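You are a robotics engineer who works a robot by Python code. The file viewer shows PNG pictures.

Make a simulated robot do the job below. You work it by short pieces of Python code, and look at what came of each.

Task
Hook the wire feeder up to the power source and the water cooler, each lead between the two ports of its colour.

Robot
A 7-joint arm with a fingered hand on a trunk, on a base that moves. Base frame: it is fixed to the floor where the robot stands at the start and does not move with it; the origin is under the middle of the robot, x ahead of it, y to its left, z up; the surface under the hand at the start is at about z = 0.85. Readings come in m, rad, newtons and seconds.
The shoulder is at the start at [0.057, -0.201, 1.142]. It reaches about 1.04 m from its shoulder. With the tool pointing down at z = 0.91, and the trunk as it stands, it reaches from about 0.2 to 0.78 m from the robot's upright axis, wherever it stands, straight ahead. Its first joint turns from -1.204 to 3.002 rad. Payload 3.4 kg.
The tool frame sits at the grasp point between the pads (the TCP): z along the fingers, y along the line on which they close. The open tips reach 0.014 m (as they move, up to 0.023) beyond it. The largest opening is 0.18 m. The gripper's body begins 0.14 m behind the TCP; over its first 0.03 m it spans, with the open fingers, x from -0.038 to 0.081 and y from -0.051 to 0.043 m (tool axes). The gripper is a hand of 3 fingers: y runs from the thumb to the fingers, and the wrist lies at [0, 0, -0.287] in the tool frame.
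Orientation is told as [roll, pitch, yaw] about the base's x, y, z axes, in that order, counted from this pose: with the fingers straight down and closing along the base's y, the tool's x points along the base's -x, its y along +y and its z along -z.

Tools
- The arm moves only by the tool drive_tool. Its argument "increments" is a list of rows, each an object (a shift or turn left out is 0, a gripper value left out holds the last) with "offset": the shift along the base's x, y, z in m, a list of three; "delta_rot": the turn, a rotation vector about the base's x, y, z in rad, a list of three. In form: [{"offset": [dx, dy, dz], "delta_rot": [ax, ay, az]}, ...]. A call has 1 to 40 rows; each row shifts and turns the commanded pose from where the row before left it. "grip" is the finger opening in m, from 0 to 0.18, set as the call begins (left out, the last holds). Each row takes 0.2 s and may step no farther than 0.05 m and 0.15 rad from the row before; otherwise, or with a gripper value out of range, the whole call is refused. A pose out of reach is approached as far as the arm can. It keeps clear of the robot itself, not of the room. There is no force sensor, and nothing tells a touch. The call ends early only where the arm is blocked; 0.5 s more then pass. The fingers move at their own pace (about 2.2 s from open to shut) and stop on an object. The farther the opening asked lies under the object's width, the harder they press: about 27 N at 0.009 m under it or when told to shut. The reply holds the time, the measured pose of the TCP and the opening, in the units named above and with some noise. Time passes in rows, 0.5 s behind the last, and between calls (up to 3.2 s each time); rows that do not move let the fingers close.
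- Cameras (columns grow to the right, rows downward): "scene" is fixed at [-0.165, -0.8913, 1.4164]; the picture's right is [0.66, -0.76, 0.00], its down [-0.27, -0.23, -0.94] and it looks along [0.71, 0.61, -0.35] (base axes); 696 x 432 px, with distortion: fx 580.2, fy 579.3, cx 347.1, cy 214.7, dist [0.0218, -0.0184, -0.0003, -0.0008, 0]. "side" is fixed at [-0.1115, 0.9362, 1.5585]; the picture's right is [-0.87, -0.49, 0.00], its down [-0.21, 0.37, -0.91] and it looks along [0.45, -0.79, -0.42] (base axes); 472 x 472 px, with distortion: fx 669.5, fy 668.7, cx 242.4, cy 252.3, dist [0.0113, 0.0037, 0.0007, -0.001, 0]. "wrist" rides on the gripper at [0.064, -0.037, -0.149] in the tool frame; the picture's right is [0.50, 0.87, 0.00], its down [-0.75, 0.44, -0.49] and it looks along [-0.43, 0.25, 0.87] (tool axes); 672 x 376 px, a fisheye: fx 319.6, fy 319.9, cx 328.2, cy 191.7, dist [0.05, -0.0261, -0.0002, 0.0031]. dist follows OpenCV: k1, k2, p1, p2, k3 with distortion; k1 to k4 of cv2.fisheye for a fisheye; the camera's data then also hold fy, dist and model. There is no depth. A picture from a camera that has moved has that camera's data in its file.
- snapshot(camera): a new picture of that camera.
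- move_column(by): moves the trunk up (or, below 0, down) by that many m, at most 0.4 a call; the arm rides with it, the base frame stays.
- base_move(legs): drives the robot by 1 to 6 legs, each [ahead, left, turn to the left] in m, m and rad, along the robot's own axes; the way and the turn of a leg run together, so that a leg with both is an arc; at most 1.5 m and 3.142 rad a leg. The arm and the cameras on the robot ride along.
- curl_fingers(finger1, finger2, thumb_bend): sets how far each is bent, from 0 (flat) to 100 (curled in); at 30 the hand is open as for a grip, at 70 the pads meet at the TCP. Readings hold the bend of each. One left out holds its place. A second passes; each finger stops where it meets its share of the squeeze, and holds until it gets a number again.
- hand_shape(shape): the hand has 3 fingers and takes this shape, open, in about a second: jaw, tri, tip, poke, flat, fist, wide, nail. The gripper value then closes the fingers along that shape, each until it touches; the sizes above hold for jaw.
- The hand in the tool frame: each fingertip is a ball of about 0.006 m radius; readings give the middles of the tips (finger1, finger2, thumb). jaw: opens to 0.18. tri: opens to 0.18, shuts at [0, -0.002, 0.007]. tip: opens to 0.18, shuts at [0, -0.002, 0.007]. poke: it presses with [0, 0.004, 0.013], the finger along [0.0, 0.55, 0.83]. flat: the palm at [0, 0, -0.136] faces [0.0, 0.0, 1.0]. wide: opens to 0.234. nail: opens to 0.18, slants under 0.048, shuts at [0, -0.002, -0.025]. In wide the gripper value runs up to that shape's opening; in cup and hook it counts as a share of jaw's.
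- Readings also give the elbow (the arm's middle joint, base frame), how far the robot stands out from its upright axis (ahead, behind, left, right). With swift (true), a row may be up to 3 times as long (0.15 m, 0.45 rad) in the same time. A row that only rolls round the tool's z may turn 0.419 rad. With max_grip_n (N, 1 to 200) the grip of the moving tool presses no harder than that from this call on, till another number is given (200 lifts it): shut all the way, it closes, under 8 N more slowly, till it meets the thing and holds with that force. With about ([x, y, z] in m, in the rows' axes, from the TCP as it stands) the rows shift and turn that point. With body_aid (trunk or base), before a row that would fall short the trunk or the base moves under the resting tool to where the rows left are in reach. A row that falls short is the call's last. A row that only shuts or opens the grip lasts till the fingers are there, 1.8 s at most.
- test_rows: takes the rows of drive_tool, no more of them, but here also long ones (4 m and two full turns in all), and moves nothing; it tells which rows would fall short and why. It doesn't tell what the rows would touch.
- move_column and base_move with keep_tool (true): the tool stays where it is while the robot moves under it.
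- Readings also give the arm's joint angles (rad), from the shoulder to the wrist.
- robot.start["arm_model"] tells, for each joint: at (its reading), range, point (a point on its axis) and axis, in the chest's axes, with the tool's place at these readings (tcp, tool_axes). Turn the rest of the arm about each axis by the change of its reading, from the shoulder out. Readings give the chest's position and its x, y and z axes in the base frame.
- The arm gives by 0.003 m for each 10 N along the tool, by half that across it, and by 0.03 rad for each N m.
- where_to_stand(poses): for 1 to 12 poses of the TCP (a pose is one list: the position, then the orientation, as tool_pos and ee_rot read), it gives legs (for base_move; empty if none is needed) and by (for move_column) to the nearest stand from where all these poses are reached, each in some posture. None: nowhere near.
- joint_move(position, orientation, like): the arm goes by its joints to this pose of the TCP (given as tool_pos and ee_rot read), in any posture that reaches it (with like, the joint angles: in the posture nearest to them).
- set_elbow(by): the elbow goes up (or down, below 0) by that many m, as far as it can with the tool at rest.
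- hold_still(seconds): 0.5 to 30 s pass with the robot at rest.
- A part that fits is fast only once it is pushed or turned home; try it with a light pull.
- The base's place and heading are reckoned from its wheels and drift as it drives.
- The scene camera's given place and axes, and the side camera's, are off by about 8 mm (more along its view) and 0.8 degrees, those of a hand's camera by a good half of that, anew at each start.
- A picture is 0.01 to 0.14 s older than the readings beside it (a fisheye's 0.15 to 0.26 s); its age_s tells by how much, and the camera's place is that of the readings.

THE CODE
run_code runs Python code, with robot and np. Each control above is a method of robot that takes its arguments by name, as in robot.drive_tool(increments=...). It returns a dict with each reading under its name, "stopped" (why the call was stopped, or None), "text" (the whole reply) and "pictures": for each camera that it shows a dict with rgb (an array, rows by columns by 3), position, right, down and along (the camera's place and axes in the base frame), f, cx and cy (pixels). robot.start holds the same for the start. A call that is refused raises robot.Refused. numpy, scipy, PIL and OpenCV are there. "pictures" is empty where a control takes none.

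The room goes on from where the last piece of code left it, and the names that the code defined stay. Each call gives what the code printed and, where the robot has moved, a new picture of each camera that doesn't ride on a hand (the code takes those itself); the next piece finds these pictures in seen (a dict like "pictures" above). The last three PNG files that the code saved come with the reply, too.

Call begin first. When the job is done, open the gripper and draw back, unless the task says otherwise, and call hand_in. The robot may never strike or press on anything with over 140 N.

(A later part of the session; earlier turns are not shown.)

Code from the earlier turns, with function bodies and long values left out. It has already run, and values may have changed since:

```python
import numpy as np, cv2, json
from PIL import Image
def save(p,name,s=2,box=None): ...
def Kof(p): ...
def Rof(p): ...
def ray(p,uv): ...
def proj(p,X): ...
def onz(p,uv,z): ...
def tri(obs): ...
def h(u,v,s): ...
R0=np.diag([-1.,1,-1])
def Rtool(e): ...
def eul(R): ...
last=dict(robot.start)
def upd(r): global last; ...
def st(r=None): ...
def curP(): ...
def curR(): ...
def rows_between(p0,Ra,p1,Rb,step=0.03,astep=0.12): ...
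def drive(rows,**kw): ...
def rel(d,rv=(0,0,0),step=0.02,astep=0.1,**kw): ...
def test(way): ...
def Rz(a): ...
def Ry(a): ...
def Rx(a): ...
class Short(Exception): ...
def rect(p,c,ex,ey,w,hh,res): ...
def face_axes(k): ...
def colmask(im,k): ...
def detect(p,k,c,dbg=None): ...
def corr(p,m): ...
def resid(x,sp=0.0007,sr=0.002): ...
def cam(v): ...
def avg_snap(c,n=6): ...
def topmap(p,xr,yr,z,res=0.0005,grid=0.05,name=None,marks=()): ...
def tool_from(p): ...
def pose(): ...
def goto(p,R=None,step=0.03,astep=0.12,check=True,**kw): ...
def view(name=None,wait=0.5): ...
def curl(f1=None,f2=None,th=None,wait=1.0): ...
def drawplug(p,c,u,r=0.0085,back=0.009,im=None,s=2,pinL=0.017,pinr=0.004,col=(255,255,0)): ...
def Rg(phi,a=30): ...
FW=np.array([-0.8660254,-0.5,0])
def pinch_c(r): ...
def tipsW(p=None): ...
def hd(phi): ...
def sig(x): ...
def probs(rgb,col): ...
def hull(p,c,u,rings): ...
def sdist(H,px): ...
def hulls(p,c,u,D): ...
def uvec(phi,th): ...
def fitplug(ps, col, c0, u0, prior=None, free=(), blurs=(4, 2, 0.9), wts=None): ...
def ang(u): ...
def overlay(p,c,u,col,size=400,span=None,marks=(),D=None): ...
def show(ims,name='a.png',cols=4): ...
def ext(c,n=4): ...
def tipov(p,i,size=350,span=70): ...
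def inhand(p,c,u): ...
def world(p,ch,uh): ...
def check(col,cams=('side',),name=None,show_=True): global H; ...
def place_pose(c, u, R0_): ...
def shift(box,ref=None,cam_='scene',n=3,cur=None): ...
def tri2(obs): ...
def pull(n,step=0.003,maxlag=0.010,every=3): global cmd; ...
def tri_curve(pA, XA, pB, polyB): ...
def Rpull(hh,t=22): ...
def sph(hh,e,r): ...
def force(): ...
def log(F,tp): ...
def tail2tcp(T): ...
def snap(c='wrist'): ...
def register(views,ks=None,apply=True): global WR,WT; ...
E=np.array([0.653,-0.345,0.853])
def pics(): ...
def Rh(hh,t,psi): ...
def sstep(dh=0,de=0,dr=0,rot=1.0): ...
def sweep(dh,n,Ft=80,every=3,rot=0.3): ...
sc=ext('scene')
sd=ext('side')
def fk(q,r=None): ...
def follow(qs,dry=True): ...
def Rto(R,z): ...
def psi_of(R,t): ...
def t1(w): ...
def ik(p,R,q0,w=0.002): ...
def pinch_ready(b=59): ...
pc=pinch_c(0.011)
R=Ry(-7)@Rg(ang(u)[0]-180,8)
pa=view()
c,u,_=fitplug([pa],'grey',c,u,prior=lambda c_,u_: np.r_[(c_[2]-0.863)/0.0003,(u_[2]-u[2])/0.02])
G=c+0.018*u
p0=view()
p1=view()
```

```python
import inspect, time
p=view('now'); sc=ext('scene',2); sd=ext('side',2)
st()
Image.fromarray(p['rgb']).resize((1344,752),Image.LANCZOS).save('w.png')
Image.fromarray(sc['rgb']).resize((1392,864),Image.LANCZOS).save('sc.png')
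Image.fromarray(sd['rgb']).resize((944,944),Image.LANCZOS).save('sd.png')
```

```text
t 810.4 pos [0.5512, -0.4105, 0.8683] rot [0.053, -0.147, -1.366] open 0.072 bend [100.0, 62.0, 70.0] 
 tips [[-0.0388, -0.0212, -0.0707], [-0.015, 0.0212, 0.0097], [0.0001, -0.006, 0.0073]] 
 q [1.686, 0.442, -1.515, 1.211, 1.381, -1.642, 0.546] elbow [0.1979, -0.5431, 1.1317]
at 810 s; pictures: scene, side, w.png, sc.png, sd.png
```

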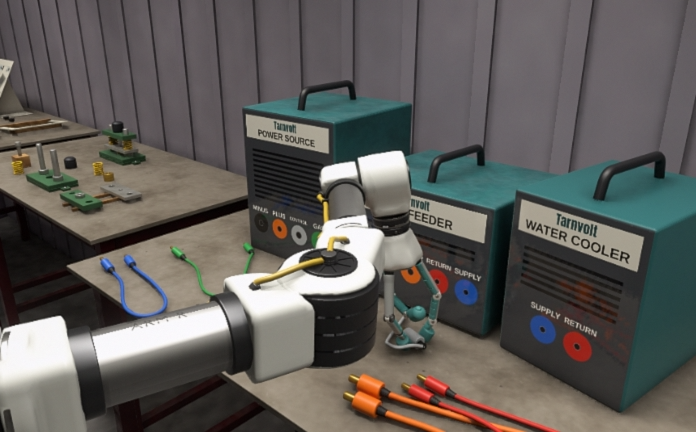

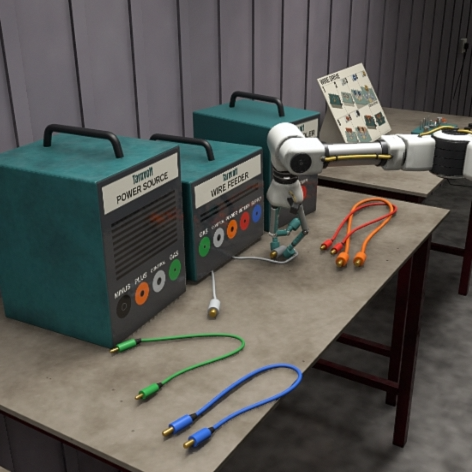

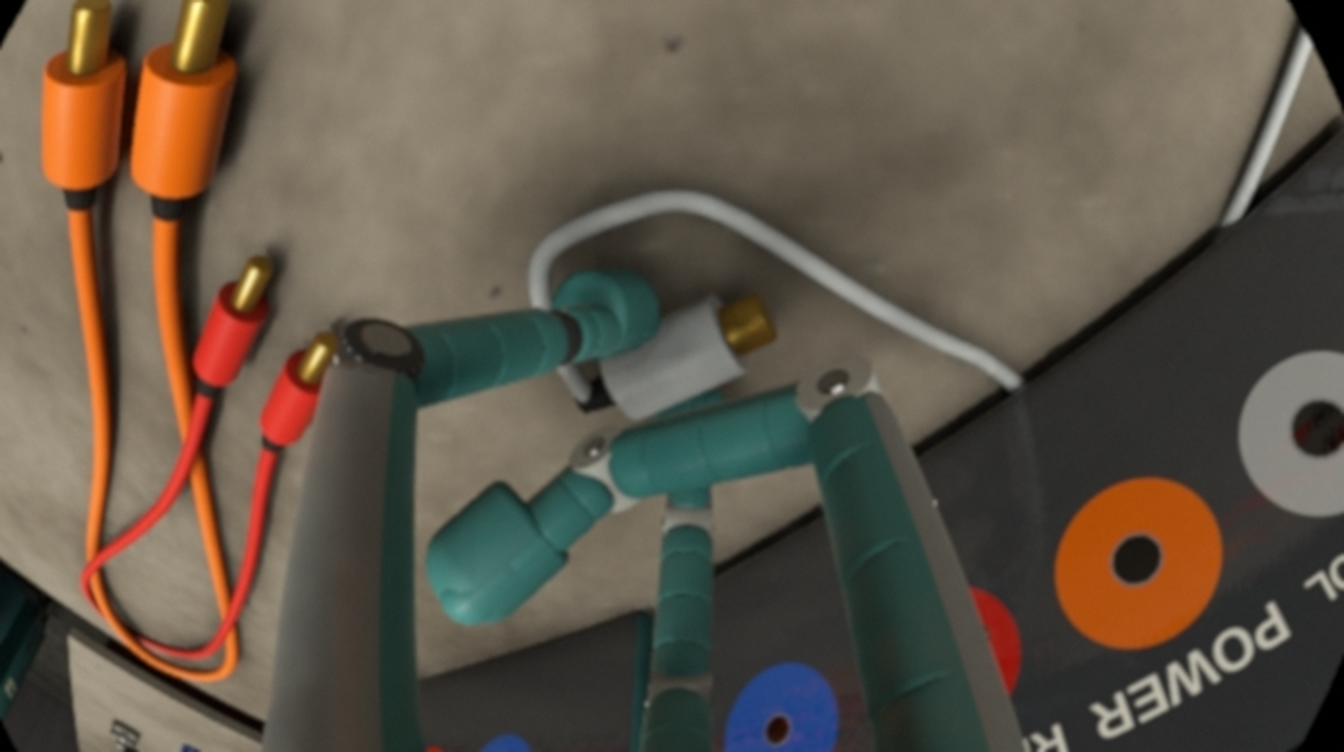

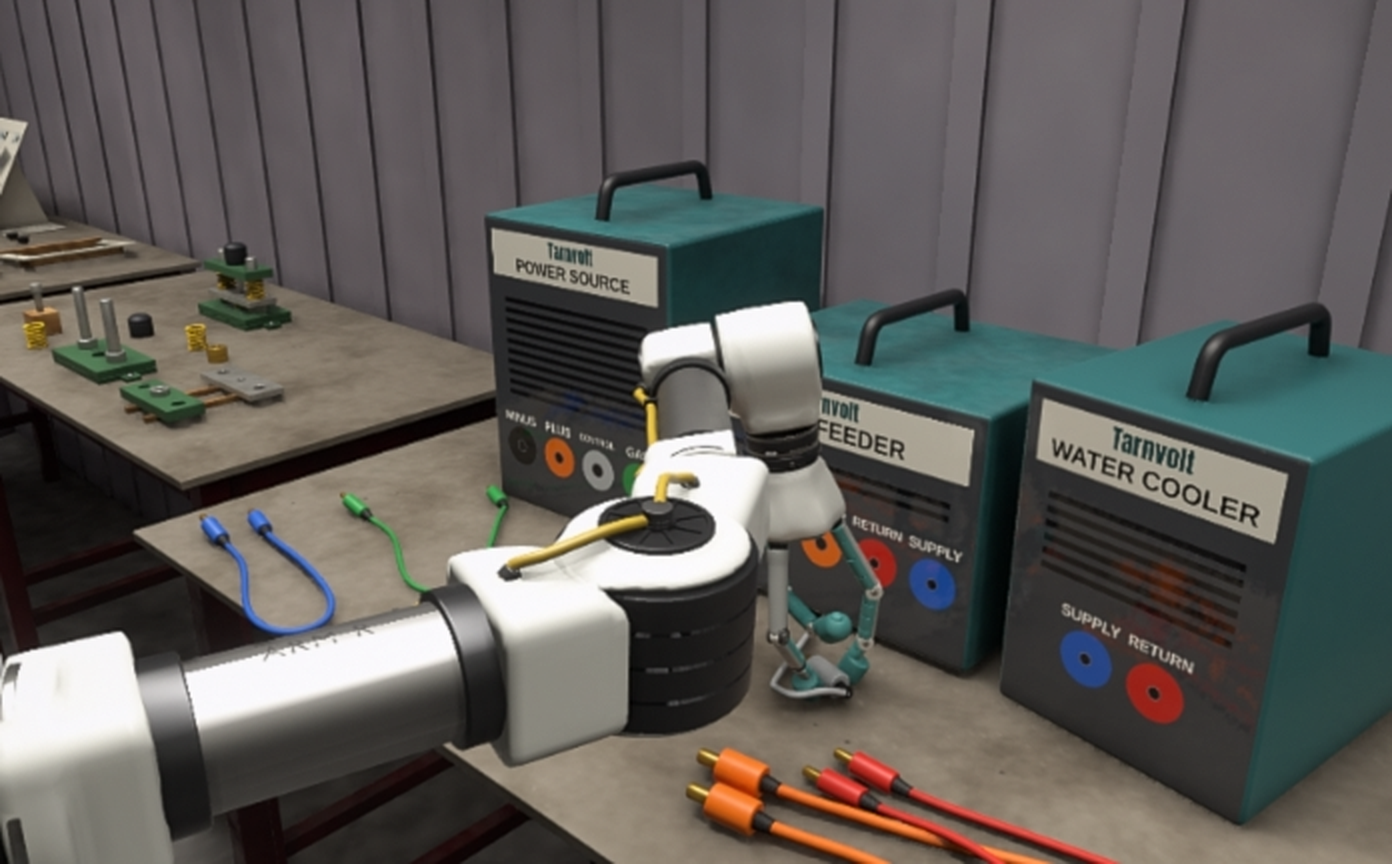

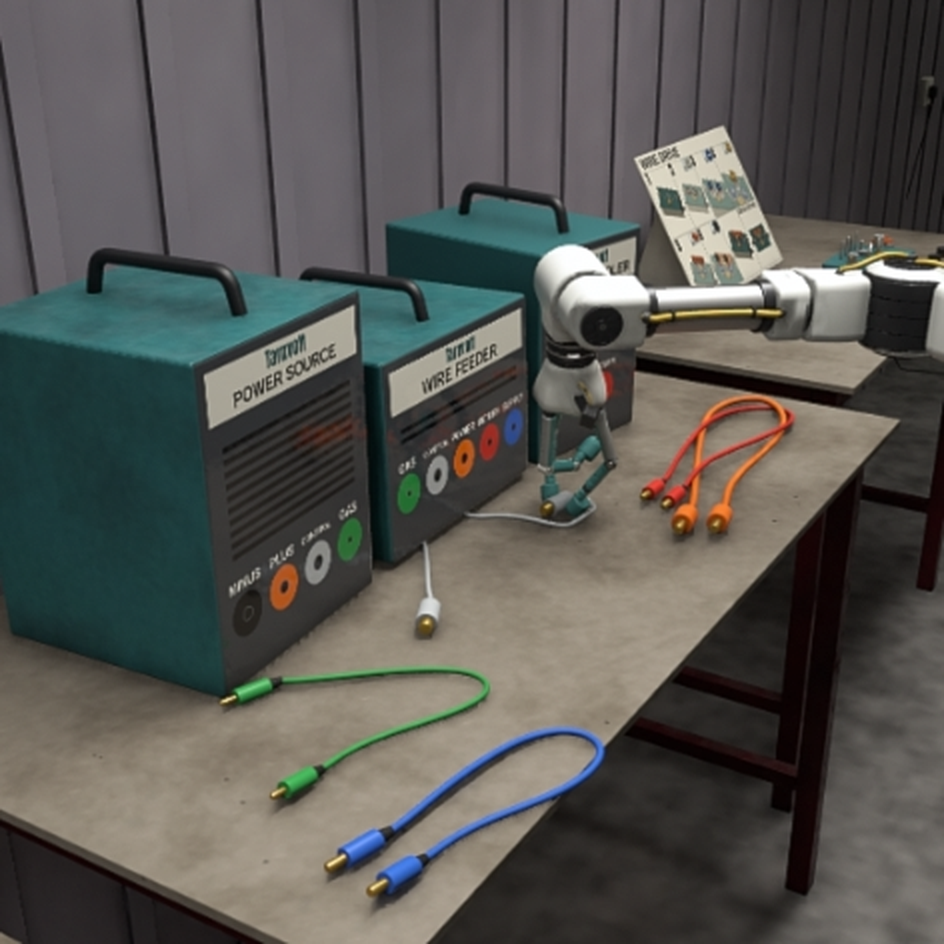

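```python
tp,tR=pose(); print(tp, E)
goto(tp+[-0.01,0.02,0.06],None,step=0.012)
p=view('now'); sc=ext('scene',2); sd=ext('side',2)
def trio(p,sc,sd,bsc=(270,200,560,432),bsd=(150,150,400,350),name='a.png'):
    a=cv2.resize(p['rgb'],(1008,564),interpolation=cv2.INTER_CUBIC)
    def cr(q,b,w):
        im=q['rgb'][b[1]:b[3],b[0]:b[2]]; return cv2.resize(np.ascontiguousarray(im),(w,403),interpolation=cv2.INTER_CUBIC)
    Image.fromarray(np.vstack([a,np.hstack([cr(sc,bsc,504),cr(sd,bsd,504)])])).save(name)
trio(p,sc,sd)
st()
```

```text
[ 0.5506 -0.4068  0.8681] [ 0.653 -0.345  0.853]
t 812.6 pos [0.5391, -0.3911, 0.9285] rot [0.053, -0.147, -1.366] open 0.072 bend [100.0, 62.0, 71.0] 
 tips [[-0.0388, -0.0212, -0.0707], [-0.015, 0.0212, 0.0097], [0.0001, -0.006, 0.0073]] 
 q [1.749, 0.424, -1.478, 1.234, 1.419, -1.731, 0.578] elbow [0.2009, -0.5374, 1.163]
at 813 s; pictures: scene, side, a.png
```

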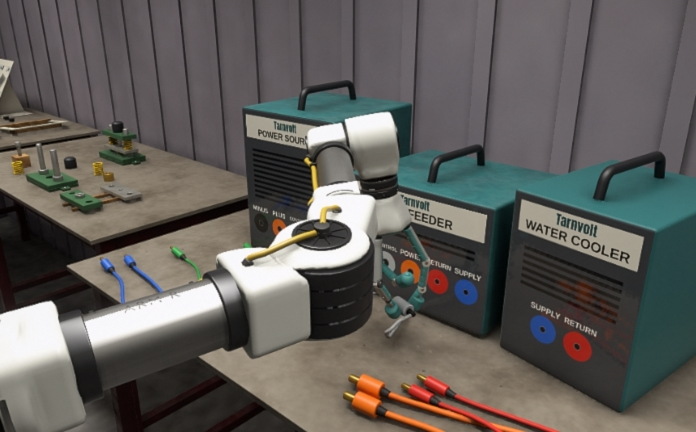

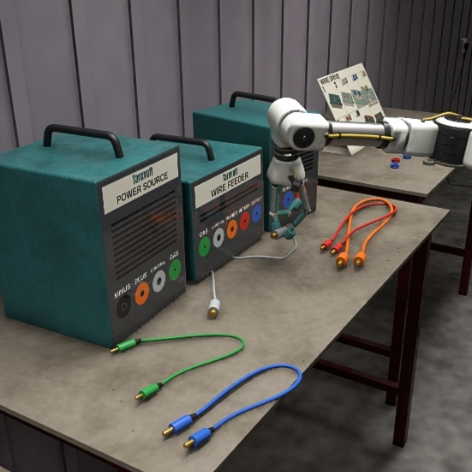

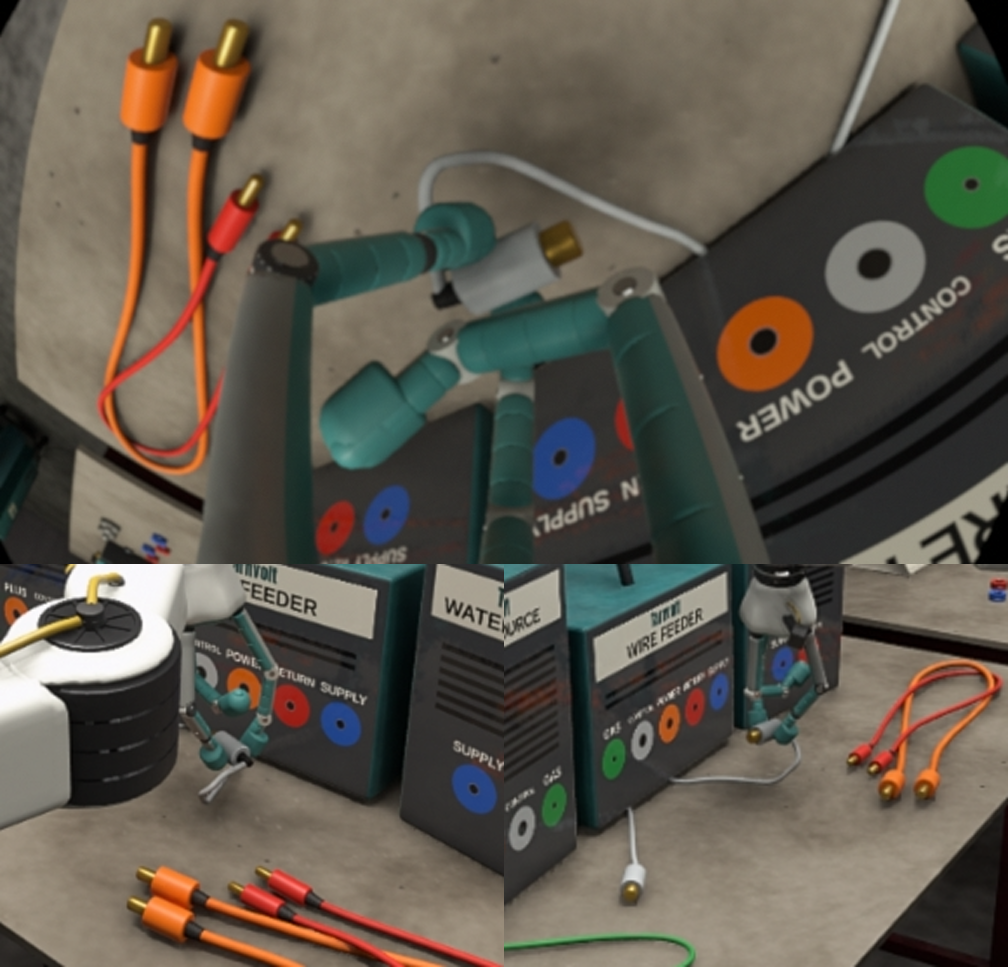

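```python
tp,tR=pose(); pc=pinch_c(0.011); tl=pc+0.035*FW
print('tail',tp+tR@tl, np.linalg.norm(tp+tR@tl-E), FW)
way=[]
for phi,hh,r,z in[(-75,195,0.15,0.93),(-40,188,0.17,0.925),(-5,183,0.185,0.91)]:
    R=Ry(-7)@Rg(phi,8); T=E+r*uvec(np.radians(hh),0); T[2]=z
    way.append((T-R@tl,R))
print(t1(way))
for w in way: goto(*w,step=0.012,astep=0.1)
p=view('now'); sc=ext('scene',2); sd=ext('side',2); trio(p,sc,sd); st()
tp,tR=pose();print('tail',tp+tR@tl, np.linalg.norm(tp+tR@tl-E))
```

```text
tail [ 0.5254 -0.4329  0.9267] 0.17157006538011776 [-0.866 -0.5    0.   ]
every row is in reach
t 819.0 pos [0.425, -0.3514, 0.9059] rot [-0.123, -0.238, 0.45] open 0.072 bend [100.0, 62.0, 71.0] 
 tips [[-0.0388, -0.0212, -0.0707], [-0.015, 0.0212, 0.0097], [0.0001, -0.006, 0.0073]] 
 q [1.737, 0.756, -1.538, 1.99, 1.363, -1.534, -0.777] elbow [0.135, -0.6488, 1.1501]
tail [ 0.4684 -0.3552  0.9093] 0.1932865929378091
at 819 s; pictures: scene, side, a.png
```

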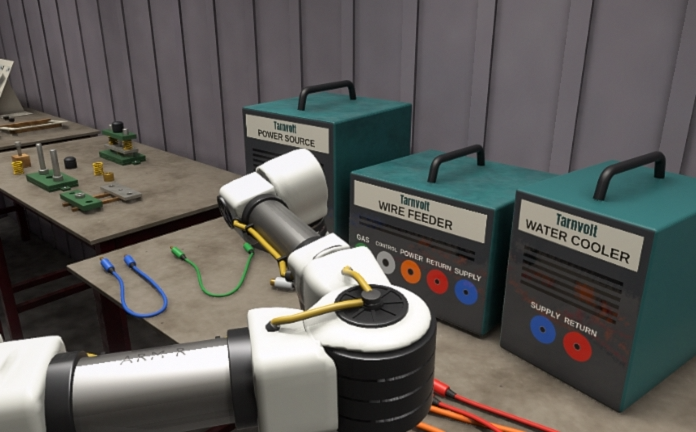

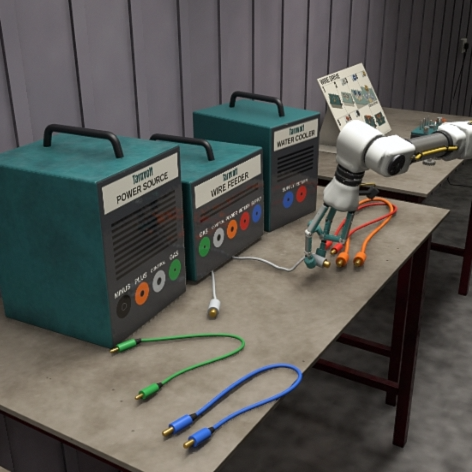

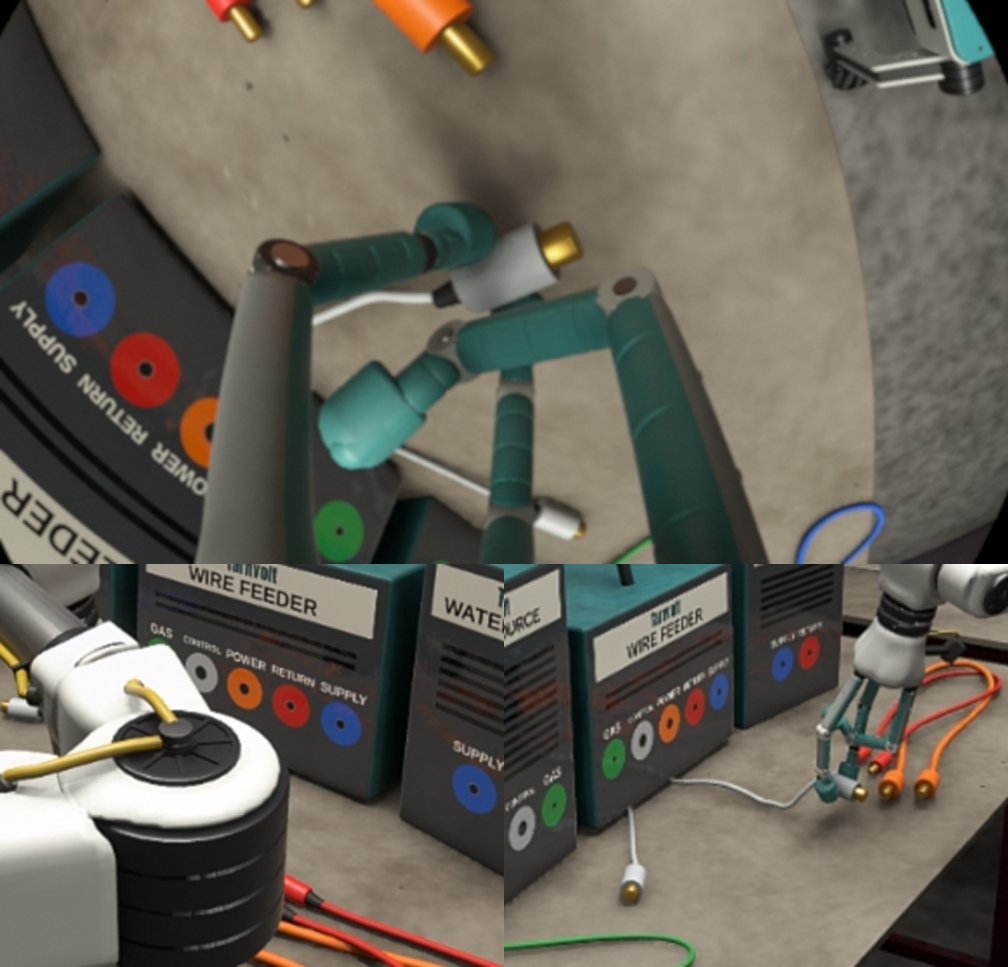

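```python
R=Ry(-7)@Rg(-5,8)
way=[]
for hh,e,r in[(180,28,0.205),(178,40,0.213)]:
    T=sph(hh,e,r); way.append((T-R@tl,R))
print(t1(way))
for w in way: goto(*w,step=0.01,astep=0.1)
p=view('now'); sc=ext('scene',2); sd=ext('side',2); trio(p,sc,sd); st()
tp,tR=pose();print('tail',tp+tR@tl, np.linalg.norm(tp+tR@tl-E))
```

```text
every row is in reach
t 822.4 pos [0.447, -0.3369, 0.9846] rot [-0.125, -0.237, 0.443] open 0.072 bend [100.0, 62.0, 71.0] 
 tips [[-0.0388, -0.0212, -0.0707], [-0.015, 0.0212, 0.0097], [0.0001, -0.006, 0.0073]] 
 q [1.847, 0.667, -1.475, 1.859, 1.478, -1.632, -0.822] elbow [0.1503, -0.6197, 1.1918]
tail [ 0.4911 -0.3401  0.9908] 0.212663469542626
at 822 s; pictures: scene, side, a.png
```

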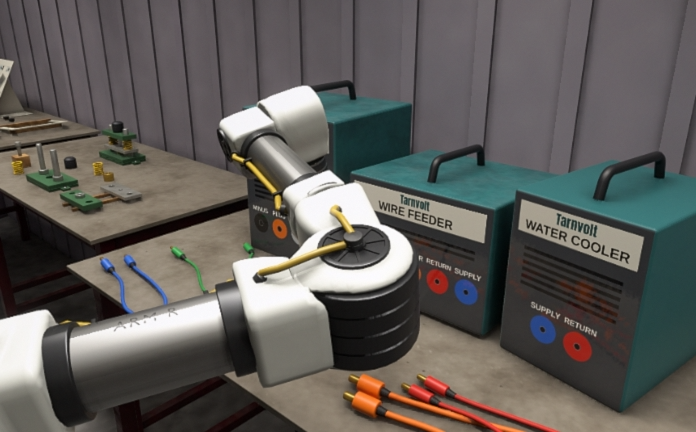

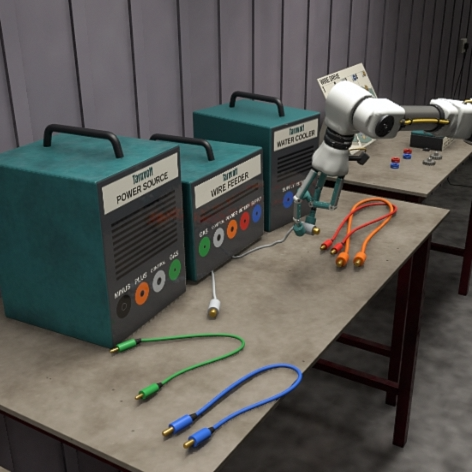

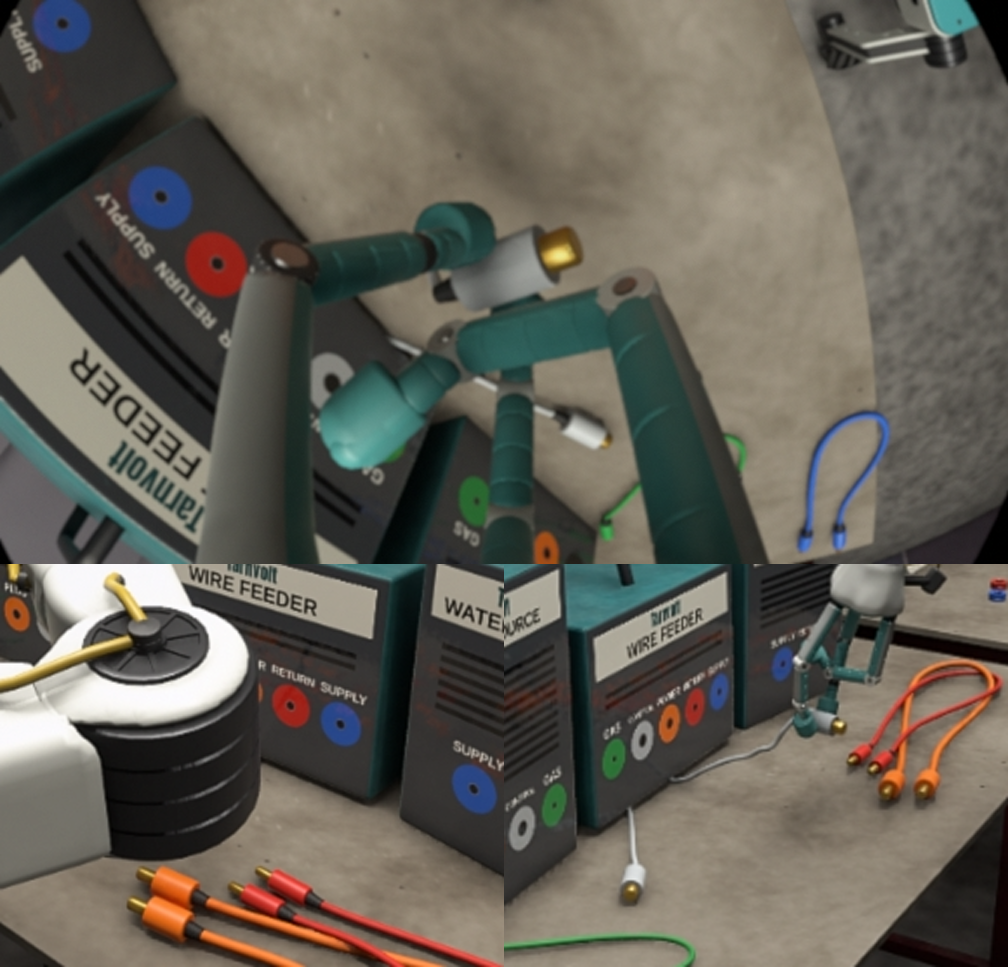

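```python
T=sph(178,40,0.221); goto(T-R@tl,R,step=0.003)
p1=view('now'); sd1=ext('side',2)
way=[]
for hh,e,r in[(176,32,0.205),(174,20,0.195),(172,10,0.19)]:
    T=sph(hh,e,r); way.append((T-R@tl,R))
print(t1(way))
for w in way: goto(*w,step=0.012,astep=0.1)
p=view('now'); sd=ext('side',2); trio(p,sd1,sd,bsc=(150,150,400,350)); st()
tp,tR=pose();print('tail',tp+tR@tl, np.linalg.norm(tp+tR@tl-E))
```

```text
every row is in reach
t 828.1 pos [0.4235, -0.3172, 0.8798] rot [-0.13, -0.225, 0.445] open 0.0719 bend [100.0, 62.0, 71.0] 
 tips [[-0.0388, -0.0212, -0.0707], [-0.0162, 0.0204, 0.0094], [-0.0005, -0.0057, 0.0071]] 
 q [1.702, 0.674, -1.564, 1.967, 1.319, -1.529, -0.709] elbow [0.1522, -0.6233, 1.1396]
tail [ 0.4689 -0.3206  0.886 ] 0.1885740080114817
at 828 s; pictures: scene, side, a.png
```

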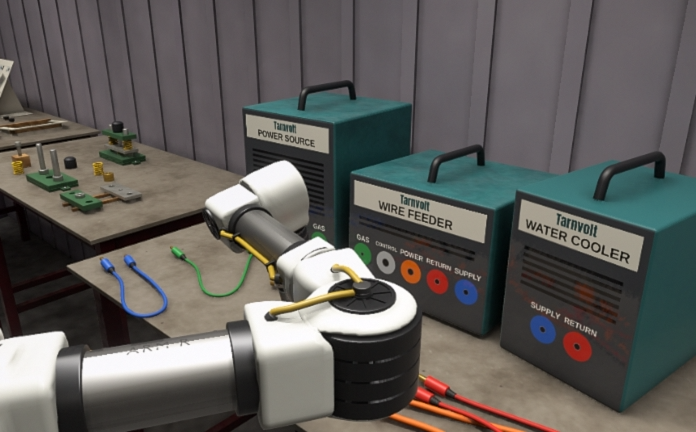

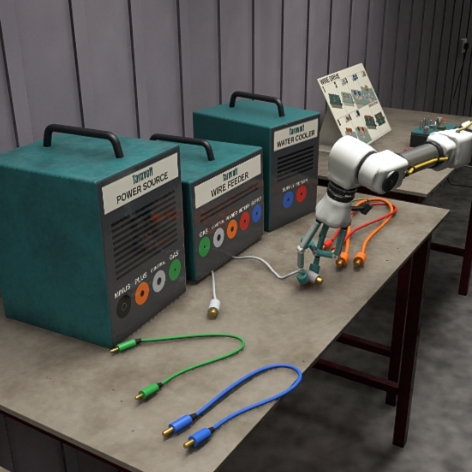

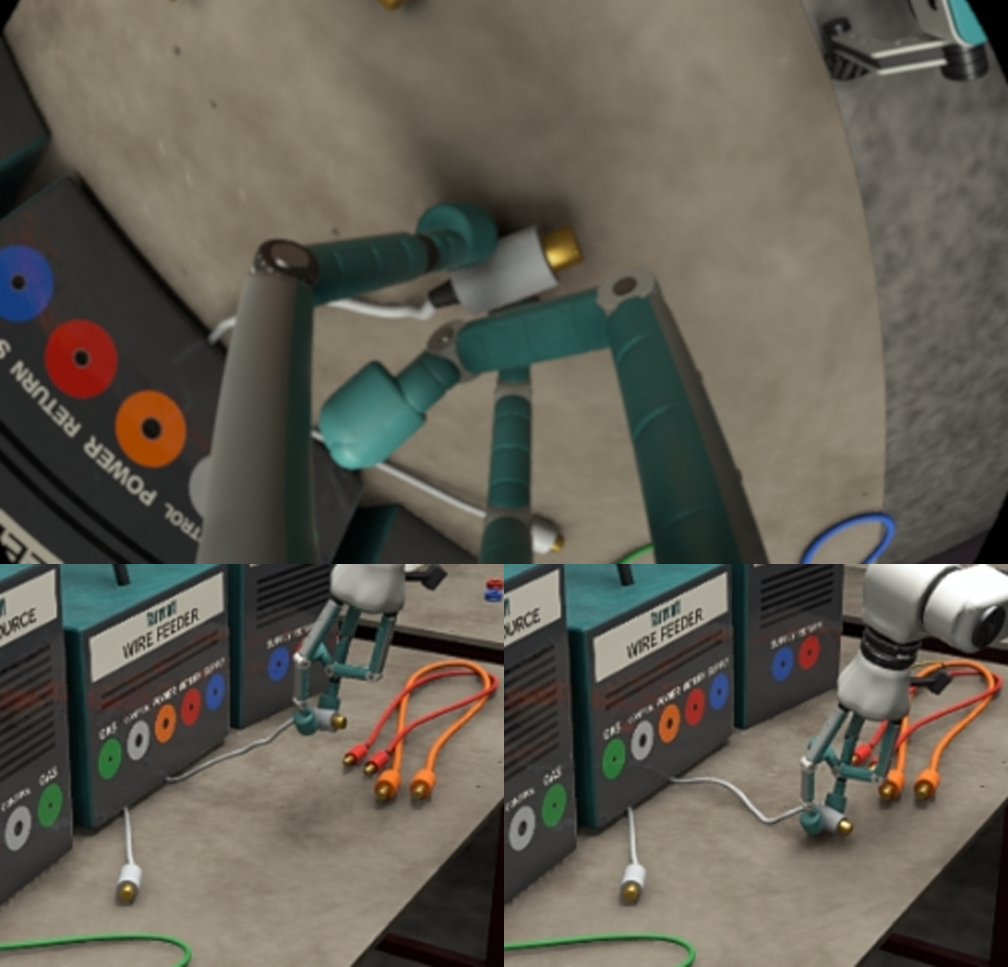

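```python
tp,tR=pose(); tips=np.array(last['fingertips']); W=tp+tips@tR.T; print(W)
dz=0.8615-W[1:,2].min()
goto(tp+[0,0,dz],None,step=0.006)
curl(None,60,60); curl(None,55,55,wait=0.3)
tp,tR=pose(); goto(tp+[0,0,0.07],None,step=0.015)
upd(robot.hand_shape(shape='jaw')); 
p=view('now'); sd=ext('side',2); sc=ext('scene',2); trio(p,sc,sd); st()
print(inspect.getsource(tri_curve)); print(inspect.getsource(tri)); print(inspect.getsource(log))
```

```text
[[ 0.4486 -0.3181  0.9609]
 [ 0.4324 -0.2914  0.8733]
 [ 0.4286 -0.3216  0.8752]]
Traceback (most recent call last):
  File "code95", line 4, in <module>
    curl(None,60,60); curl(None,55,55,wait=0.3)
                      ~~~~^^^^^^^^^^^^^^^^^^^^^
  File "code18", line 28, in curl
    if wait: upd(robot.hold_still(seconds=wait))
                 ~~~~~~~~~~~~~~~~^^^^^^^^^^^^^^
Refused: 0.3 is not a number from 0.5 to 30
at 832 s; pictures: scene, side
```

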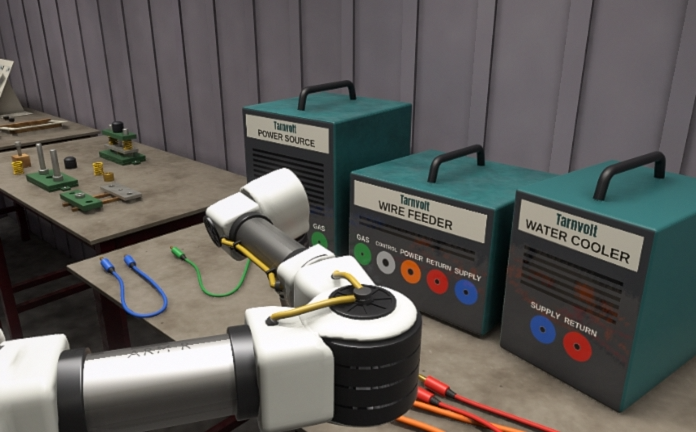

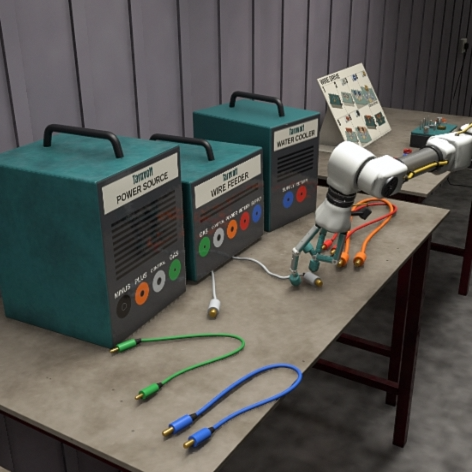

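```python
tp,tR=pose(); goto(tp+[0,0,0.07],None,step=0.015)
upd(robot.hand_shape(shape='jaw')); 
goto([0.52,-0.33,0.94],Rh(175,5,33),step=0.02)
p=view('now'); sd=ext('side',3); sc=ext('scene',2); trio(p,sc,sd); st()
```

```text
t 837.1 pos [0.5191, -0.3307, 0.9395] rot [-0.046, -0.073, 0.487] open 0.1798 bend [30.0, 30.0, 28.0] 
 tips [[0.0833, 0.0484, 0.0074], [-0.0833, 0.0475, 0.0083], [0.0002, -0.0971, 0.0077]] 
 q [1.778, 0.435, -1.484, 1.337, 1.538, -1.66, -1.161] elbow [0.1931, -0.538, 1.1722]
at 837 s; pictures: scene, side, a.png
```

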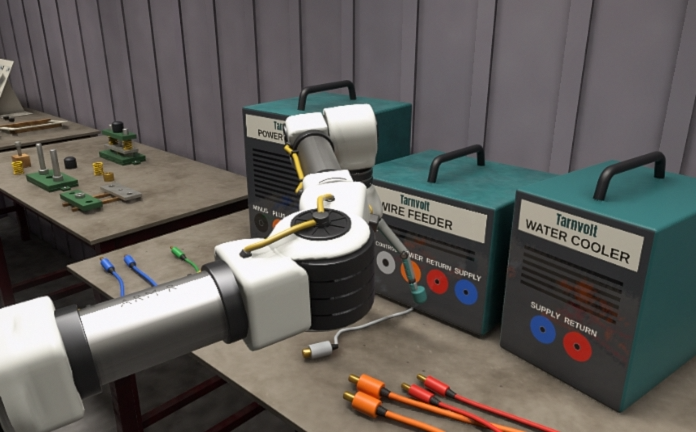

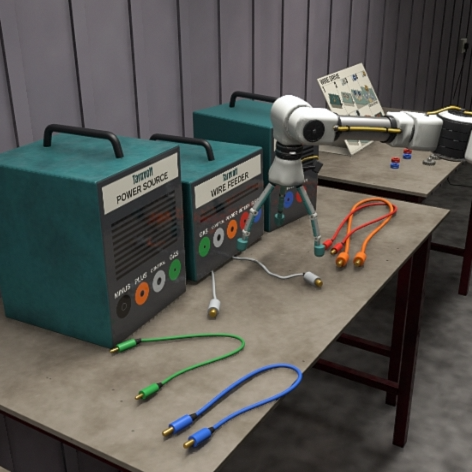

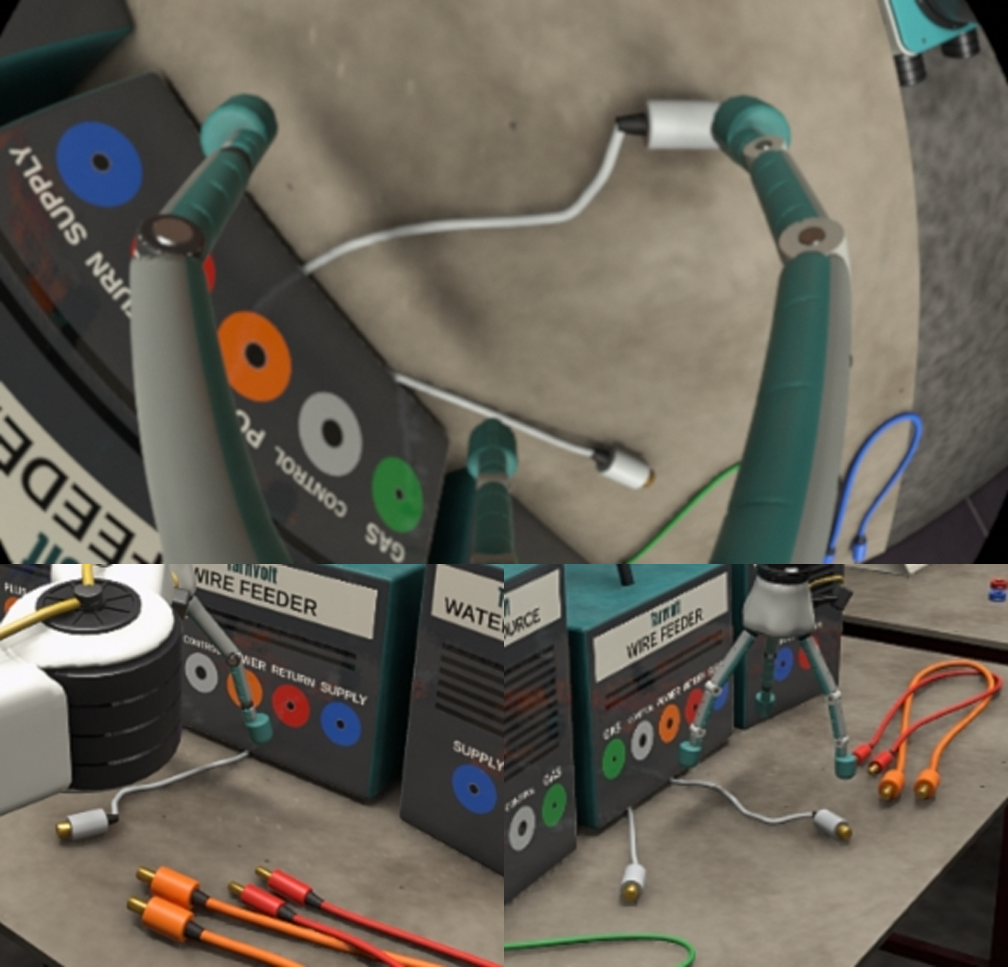

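```python
wp=np.array([(305,270),(345,247),(372,238),(400,231),(430,226),(460,222),(520,218),(568,215),(595,190),(612,155),(620,125)])/1.5
sdp=(np.array([(672,780),(700,782),(720,791),(740,808),(765,821),(790,818),(812,814)])-[504,564])/2.016+[150,150]-0.25
scp=(np.array([(247,754),(215,767),(180,778),(150,786),(122,791),(114,801),(114,815)])-[0,564])/1.738+[270,200]-0.2
XA=[onz(p,u,0.86) for u in wp]
for a,b in zip(tri_curve(p,XA,sd,sdp),tri_curve(p,XA,sc,scp)): print(a[0].round(4),a[1],b[0].round(4),b[1])
```

```text
[ 0.6538 -0.3445  0.853 ] 0.2 [ 0.6554 -0.3441  0.851 ] 0.6
[ 0.6163 -0.3441  0.8585] 0.1 [ 0.6166 -0.344   0.858 ] 0.1
[ 0.5988 -0.3401  0.858 ] 0.1 [ 0.5985 -0.3402  0.8585] 0.2
[ 0.5821 -0.3352  0.858 ] 0.1 [ 0.5813 -0.3355  0.8595] 0.0
[ 0.5671 -0.3282  0.855 ] 0.1 [ 0.5652 -0.3295  0.8595] 0.2
[ 0.5524 -0.3211  0.8525] 0.2 [ 0.55   -0.3231  0.859 ] 0.0
[ 0.5229 -0.3068  0.8525] 0.2 [ 0.5214 -0.309   0.8585] 0.1
[ 0.4992 -0.2968  0.855 ] 0.1 [ 0.4984 -0.2992  0.861 ] 0.1
[ 0.4801 -0.304   0.859 ] 0.0 [ 0.4797 -0.3068  0.8665] 0.0
[ 0.4643 -0.317   0.861 ] 0.1 [ 0.4643 -0.3154  0.856 ] 0.0
[ 0.4541 -0.3284  0.86  ] 1.7 [ 0.456 -0.339  0.898] 0.2
at 837 s; pictures: none, as the robot has not moved
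```

```python
goto([0.50,-0.32,0.95],Rh(175,0,33),step=0.02)
upd(robot.hand_shape(shape='nail'))
ims=[];ims2=[]
for g in [0.048,0.03,0.015,0.0]:
    drive([{}],grip=g); p=view(); sd=ext('side',2)
    print(g,last['opening'],last['bend'],last['fingertips'])
    ims.append(cv2.resize(p['rgb'][100:340,200:480],None,fx=1.5,fy=1.5,interpolation=cv2.INTER_CUBIC))
    ims2.append(cv2.resize(sd['rgb'][185:275,245:350],(420,360),interpolation=cv2.INTER_CUBIC))
show(ims+ims2,'a.png',4)
```

```text
0.048 0.048 [64.0, 64.0, 48.0] [[0.0259, 0.0149, -0.0251], [-0.0258, 0.015, -0.0251], [-0.0002, -0.0304, -0.0242]]
0.03 0.0299 [69.0, 69.0, 48.0] [[0.0186, 0.0105, -0.0255], [-0.0179, 0.0096, -0.0252], [-0.0006, -0.0219, -0.0251]]
0.015 0.0148 [72.0, 72.0, 48.0] [[0.012, 0.007, -0.0253], [-0.0112, 0.0072, -0.0249], [-0.0002, -0.014, -0.025]]
0.0 0.0001 [75.0, 75.0, 50.0] [[0.0039, 0.0015, -0.026], [-0.004, 0.0032, -0.0261], [0.0003, -0.003, -0.0262]]
at 847 s; pictures: scene, side, a.png
```

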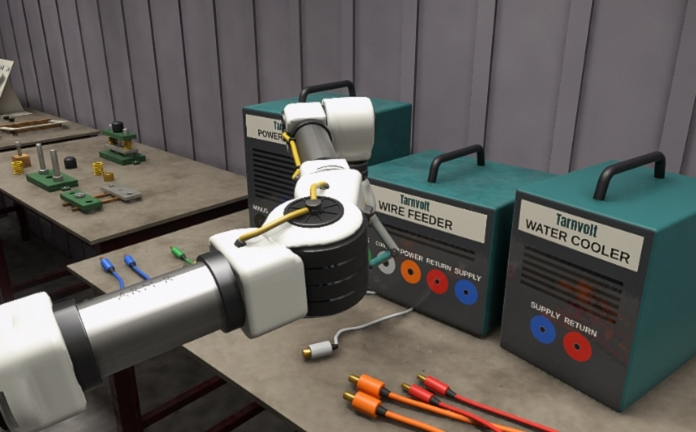

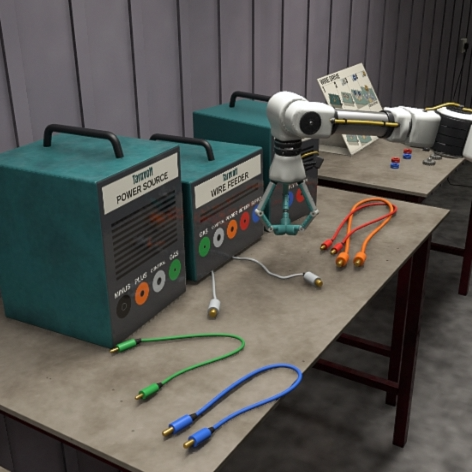

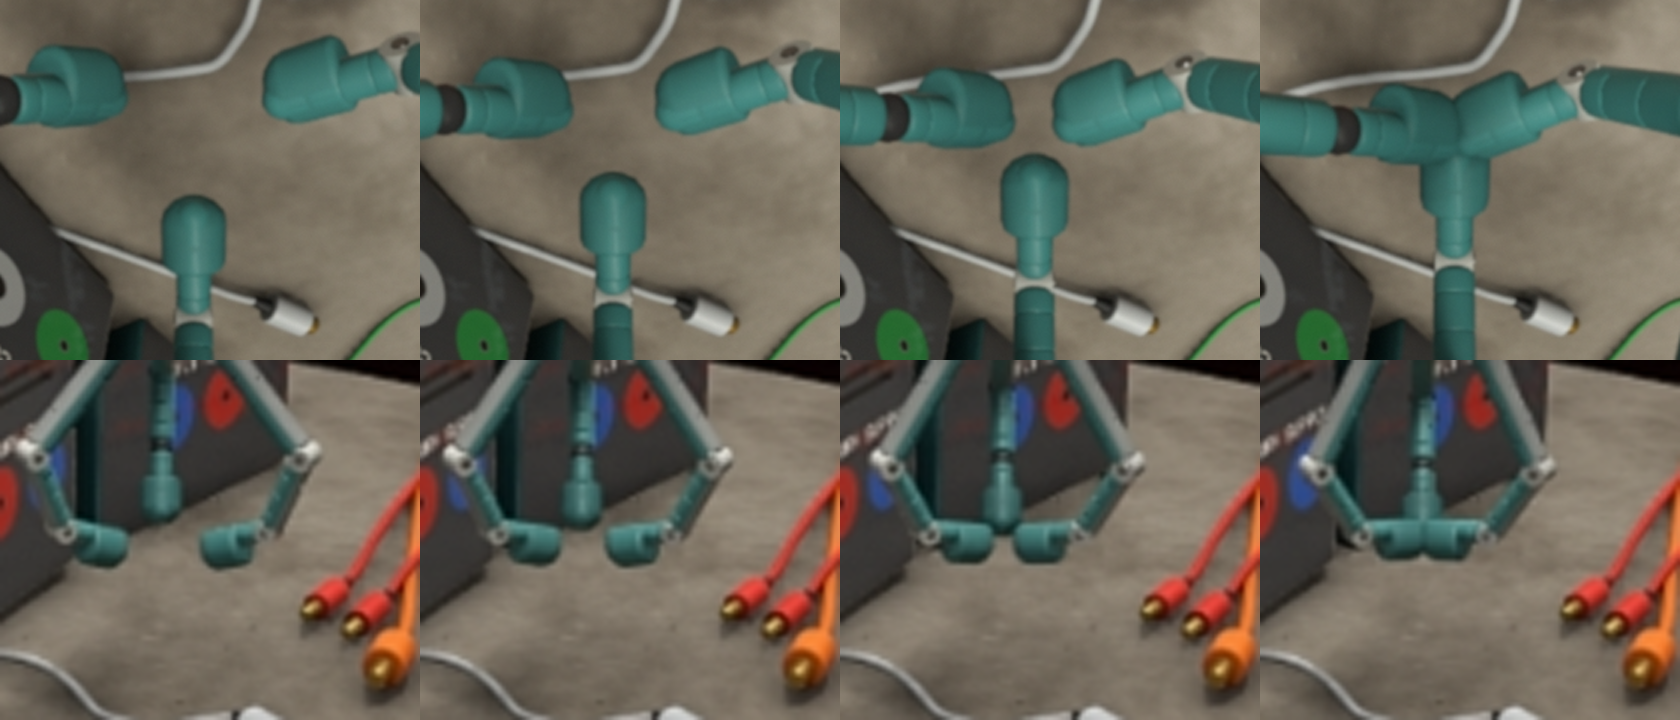

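```python
upd(robot.hand_shape(shape='jaw')); drive([{}],grip=0.025); 
R=Rh(160,8,0); C=np.array([0.575,-0.332,0.8605])
tipc=np.array([0,0,0.007])
print(t1([(C-R@tipc+[0,0,0.04],R),(C-R@tipc,R)]))
goto(C-R@tipc+[0,0,0.04],R,step=0.02); goto(C-R@tipc+[0,0,0.015],R,step=0.01)
p=view('now'); sd=ext('side',2); sc=ext('scene',2); trio(p,sc,sd); st()
tp,tR=pose(); print(tp+np.array(last['fingertips'])@tR.T)
```

```text
every row is in reach
t 854.4 pos [0.5743, -0.3331, 0.8819] rot [-0.002, -0.141, -0.353] open 0.0234 bend [65.0, 64.0, 65.0] 
 tips [[0.0154, 0.0086, 0.0078], [-0.0164, 0.0102, 0.0082], [0.0005, -0.0187, 0.0064]] 
 q [1.709, 0.314, -1.541, 1.096, 1.435, -1.548, -0.44] elbow [0.2103, -0.4949, 1.1474]
[[ 0.5639 -0.3186  0.8721]
 [ 0.5941 -0.3278  0.8762]
 [ 0.5682 -0.3492  0.8756]]
at 854 s; pictures: scene, side, a.png
```

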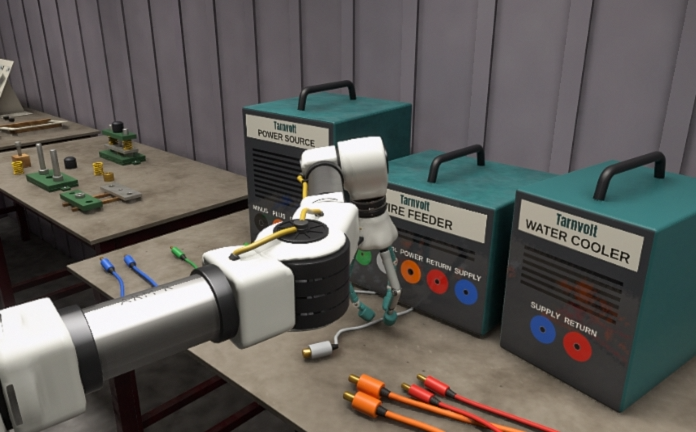

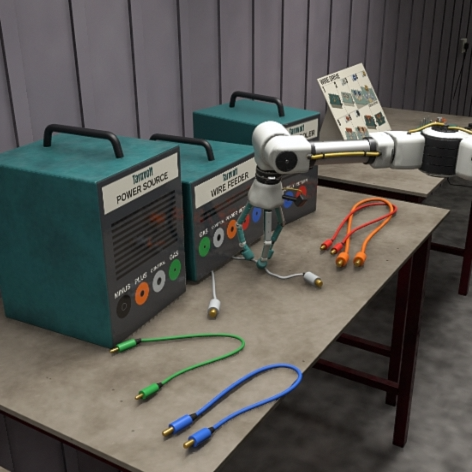

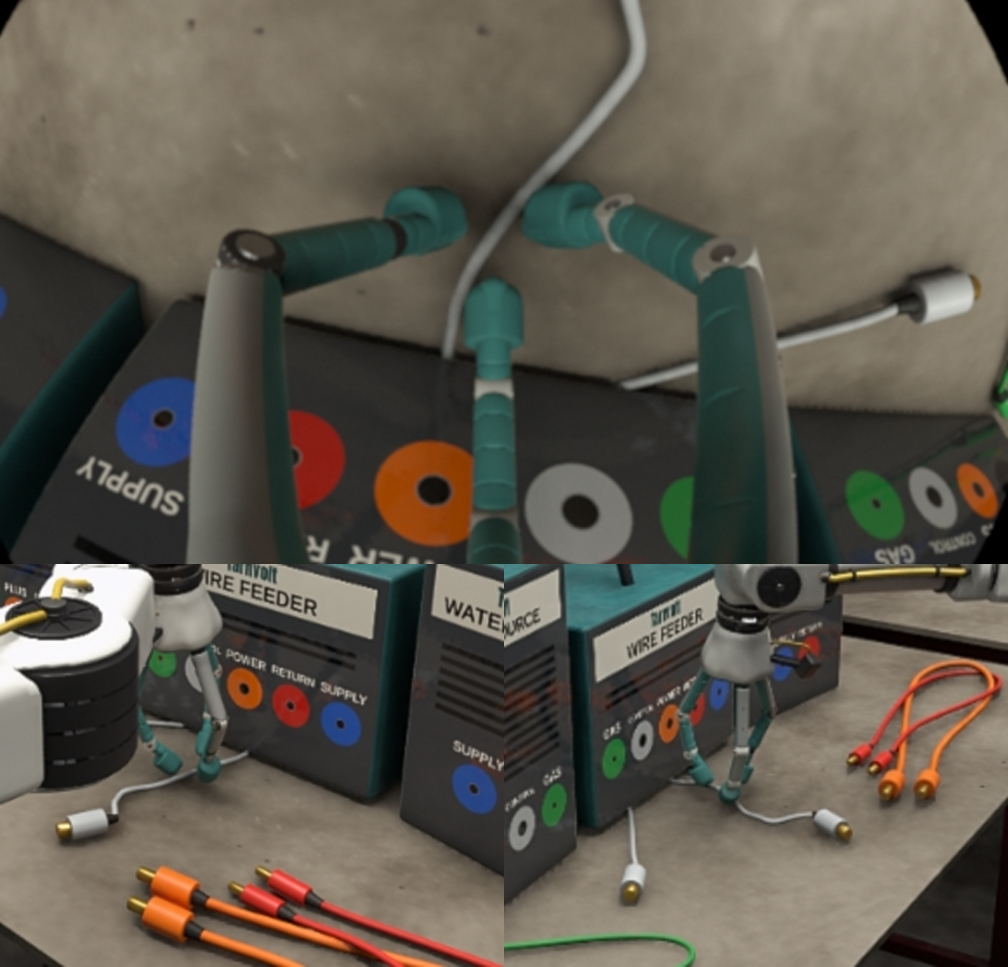

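```python
R=Rh(160,3,0); C=np.array([0.579,-0.3335,0.8603])
goto(C-R@tipc,R,step=0.005); goto(C-R@tipc,R,step=0.005)
tp,tR=pose(); print(tp+np.array(last['fingertips'])@tR.T)
drive([{}]*3,grip=0.0); p1=view(); print(last['opening'],last['fingertips'])
rel([0.003,0,0.02],step=0.005)
p=view('now'); sd=ext('side',2); sc=ext('scene',2); trio(p,sc,sd); st()
```

```text
[[ 0.5678 -0.3206  0.8584]
 [ 0.5982 -0.3299  0.8598]
 [ 0.5724 -0.3513  0.8605]]
0.0004 [[0.0064, 0.0037, 0.0071], [-0.0019, 0.0046, 0.0071], [0.0002, -0.0069, 0.0063]]
t 861.8 pos [0.5814, -0.3359, 0.8864] rot [0.006, -0.056, -0.352] open 0.0001 bend [69.0, 72.0, 69.0] 
 tips [[0.007, 0.004, 0.0073], [0.004, 0.0059, 0.0054], [0.0002, -0.0069, 0.0063]] 
 q [1.716, 0.215, -1.506, 0.848, 1.492, -1.599, -0.593] elbow [0.2147, -0.4585, 1.1503]
at 862 s; pictures: scene, side, a.png
```

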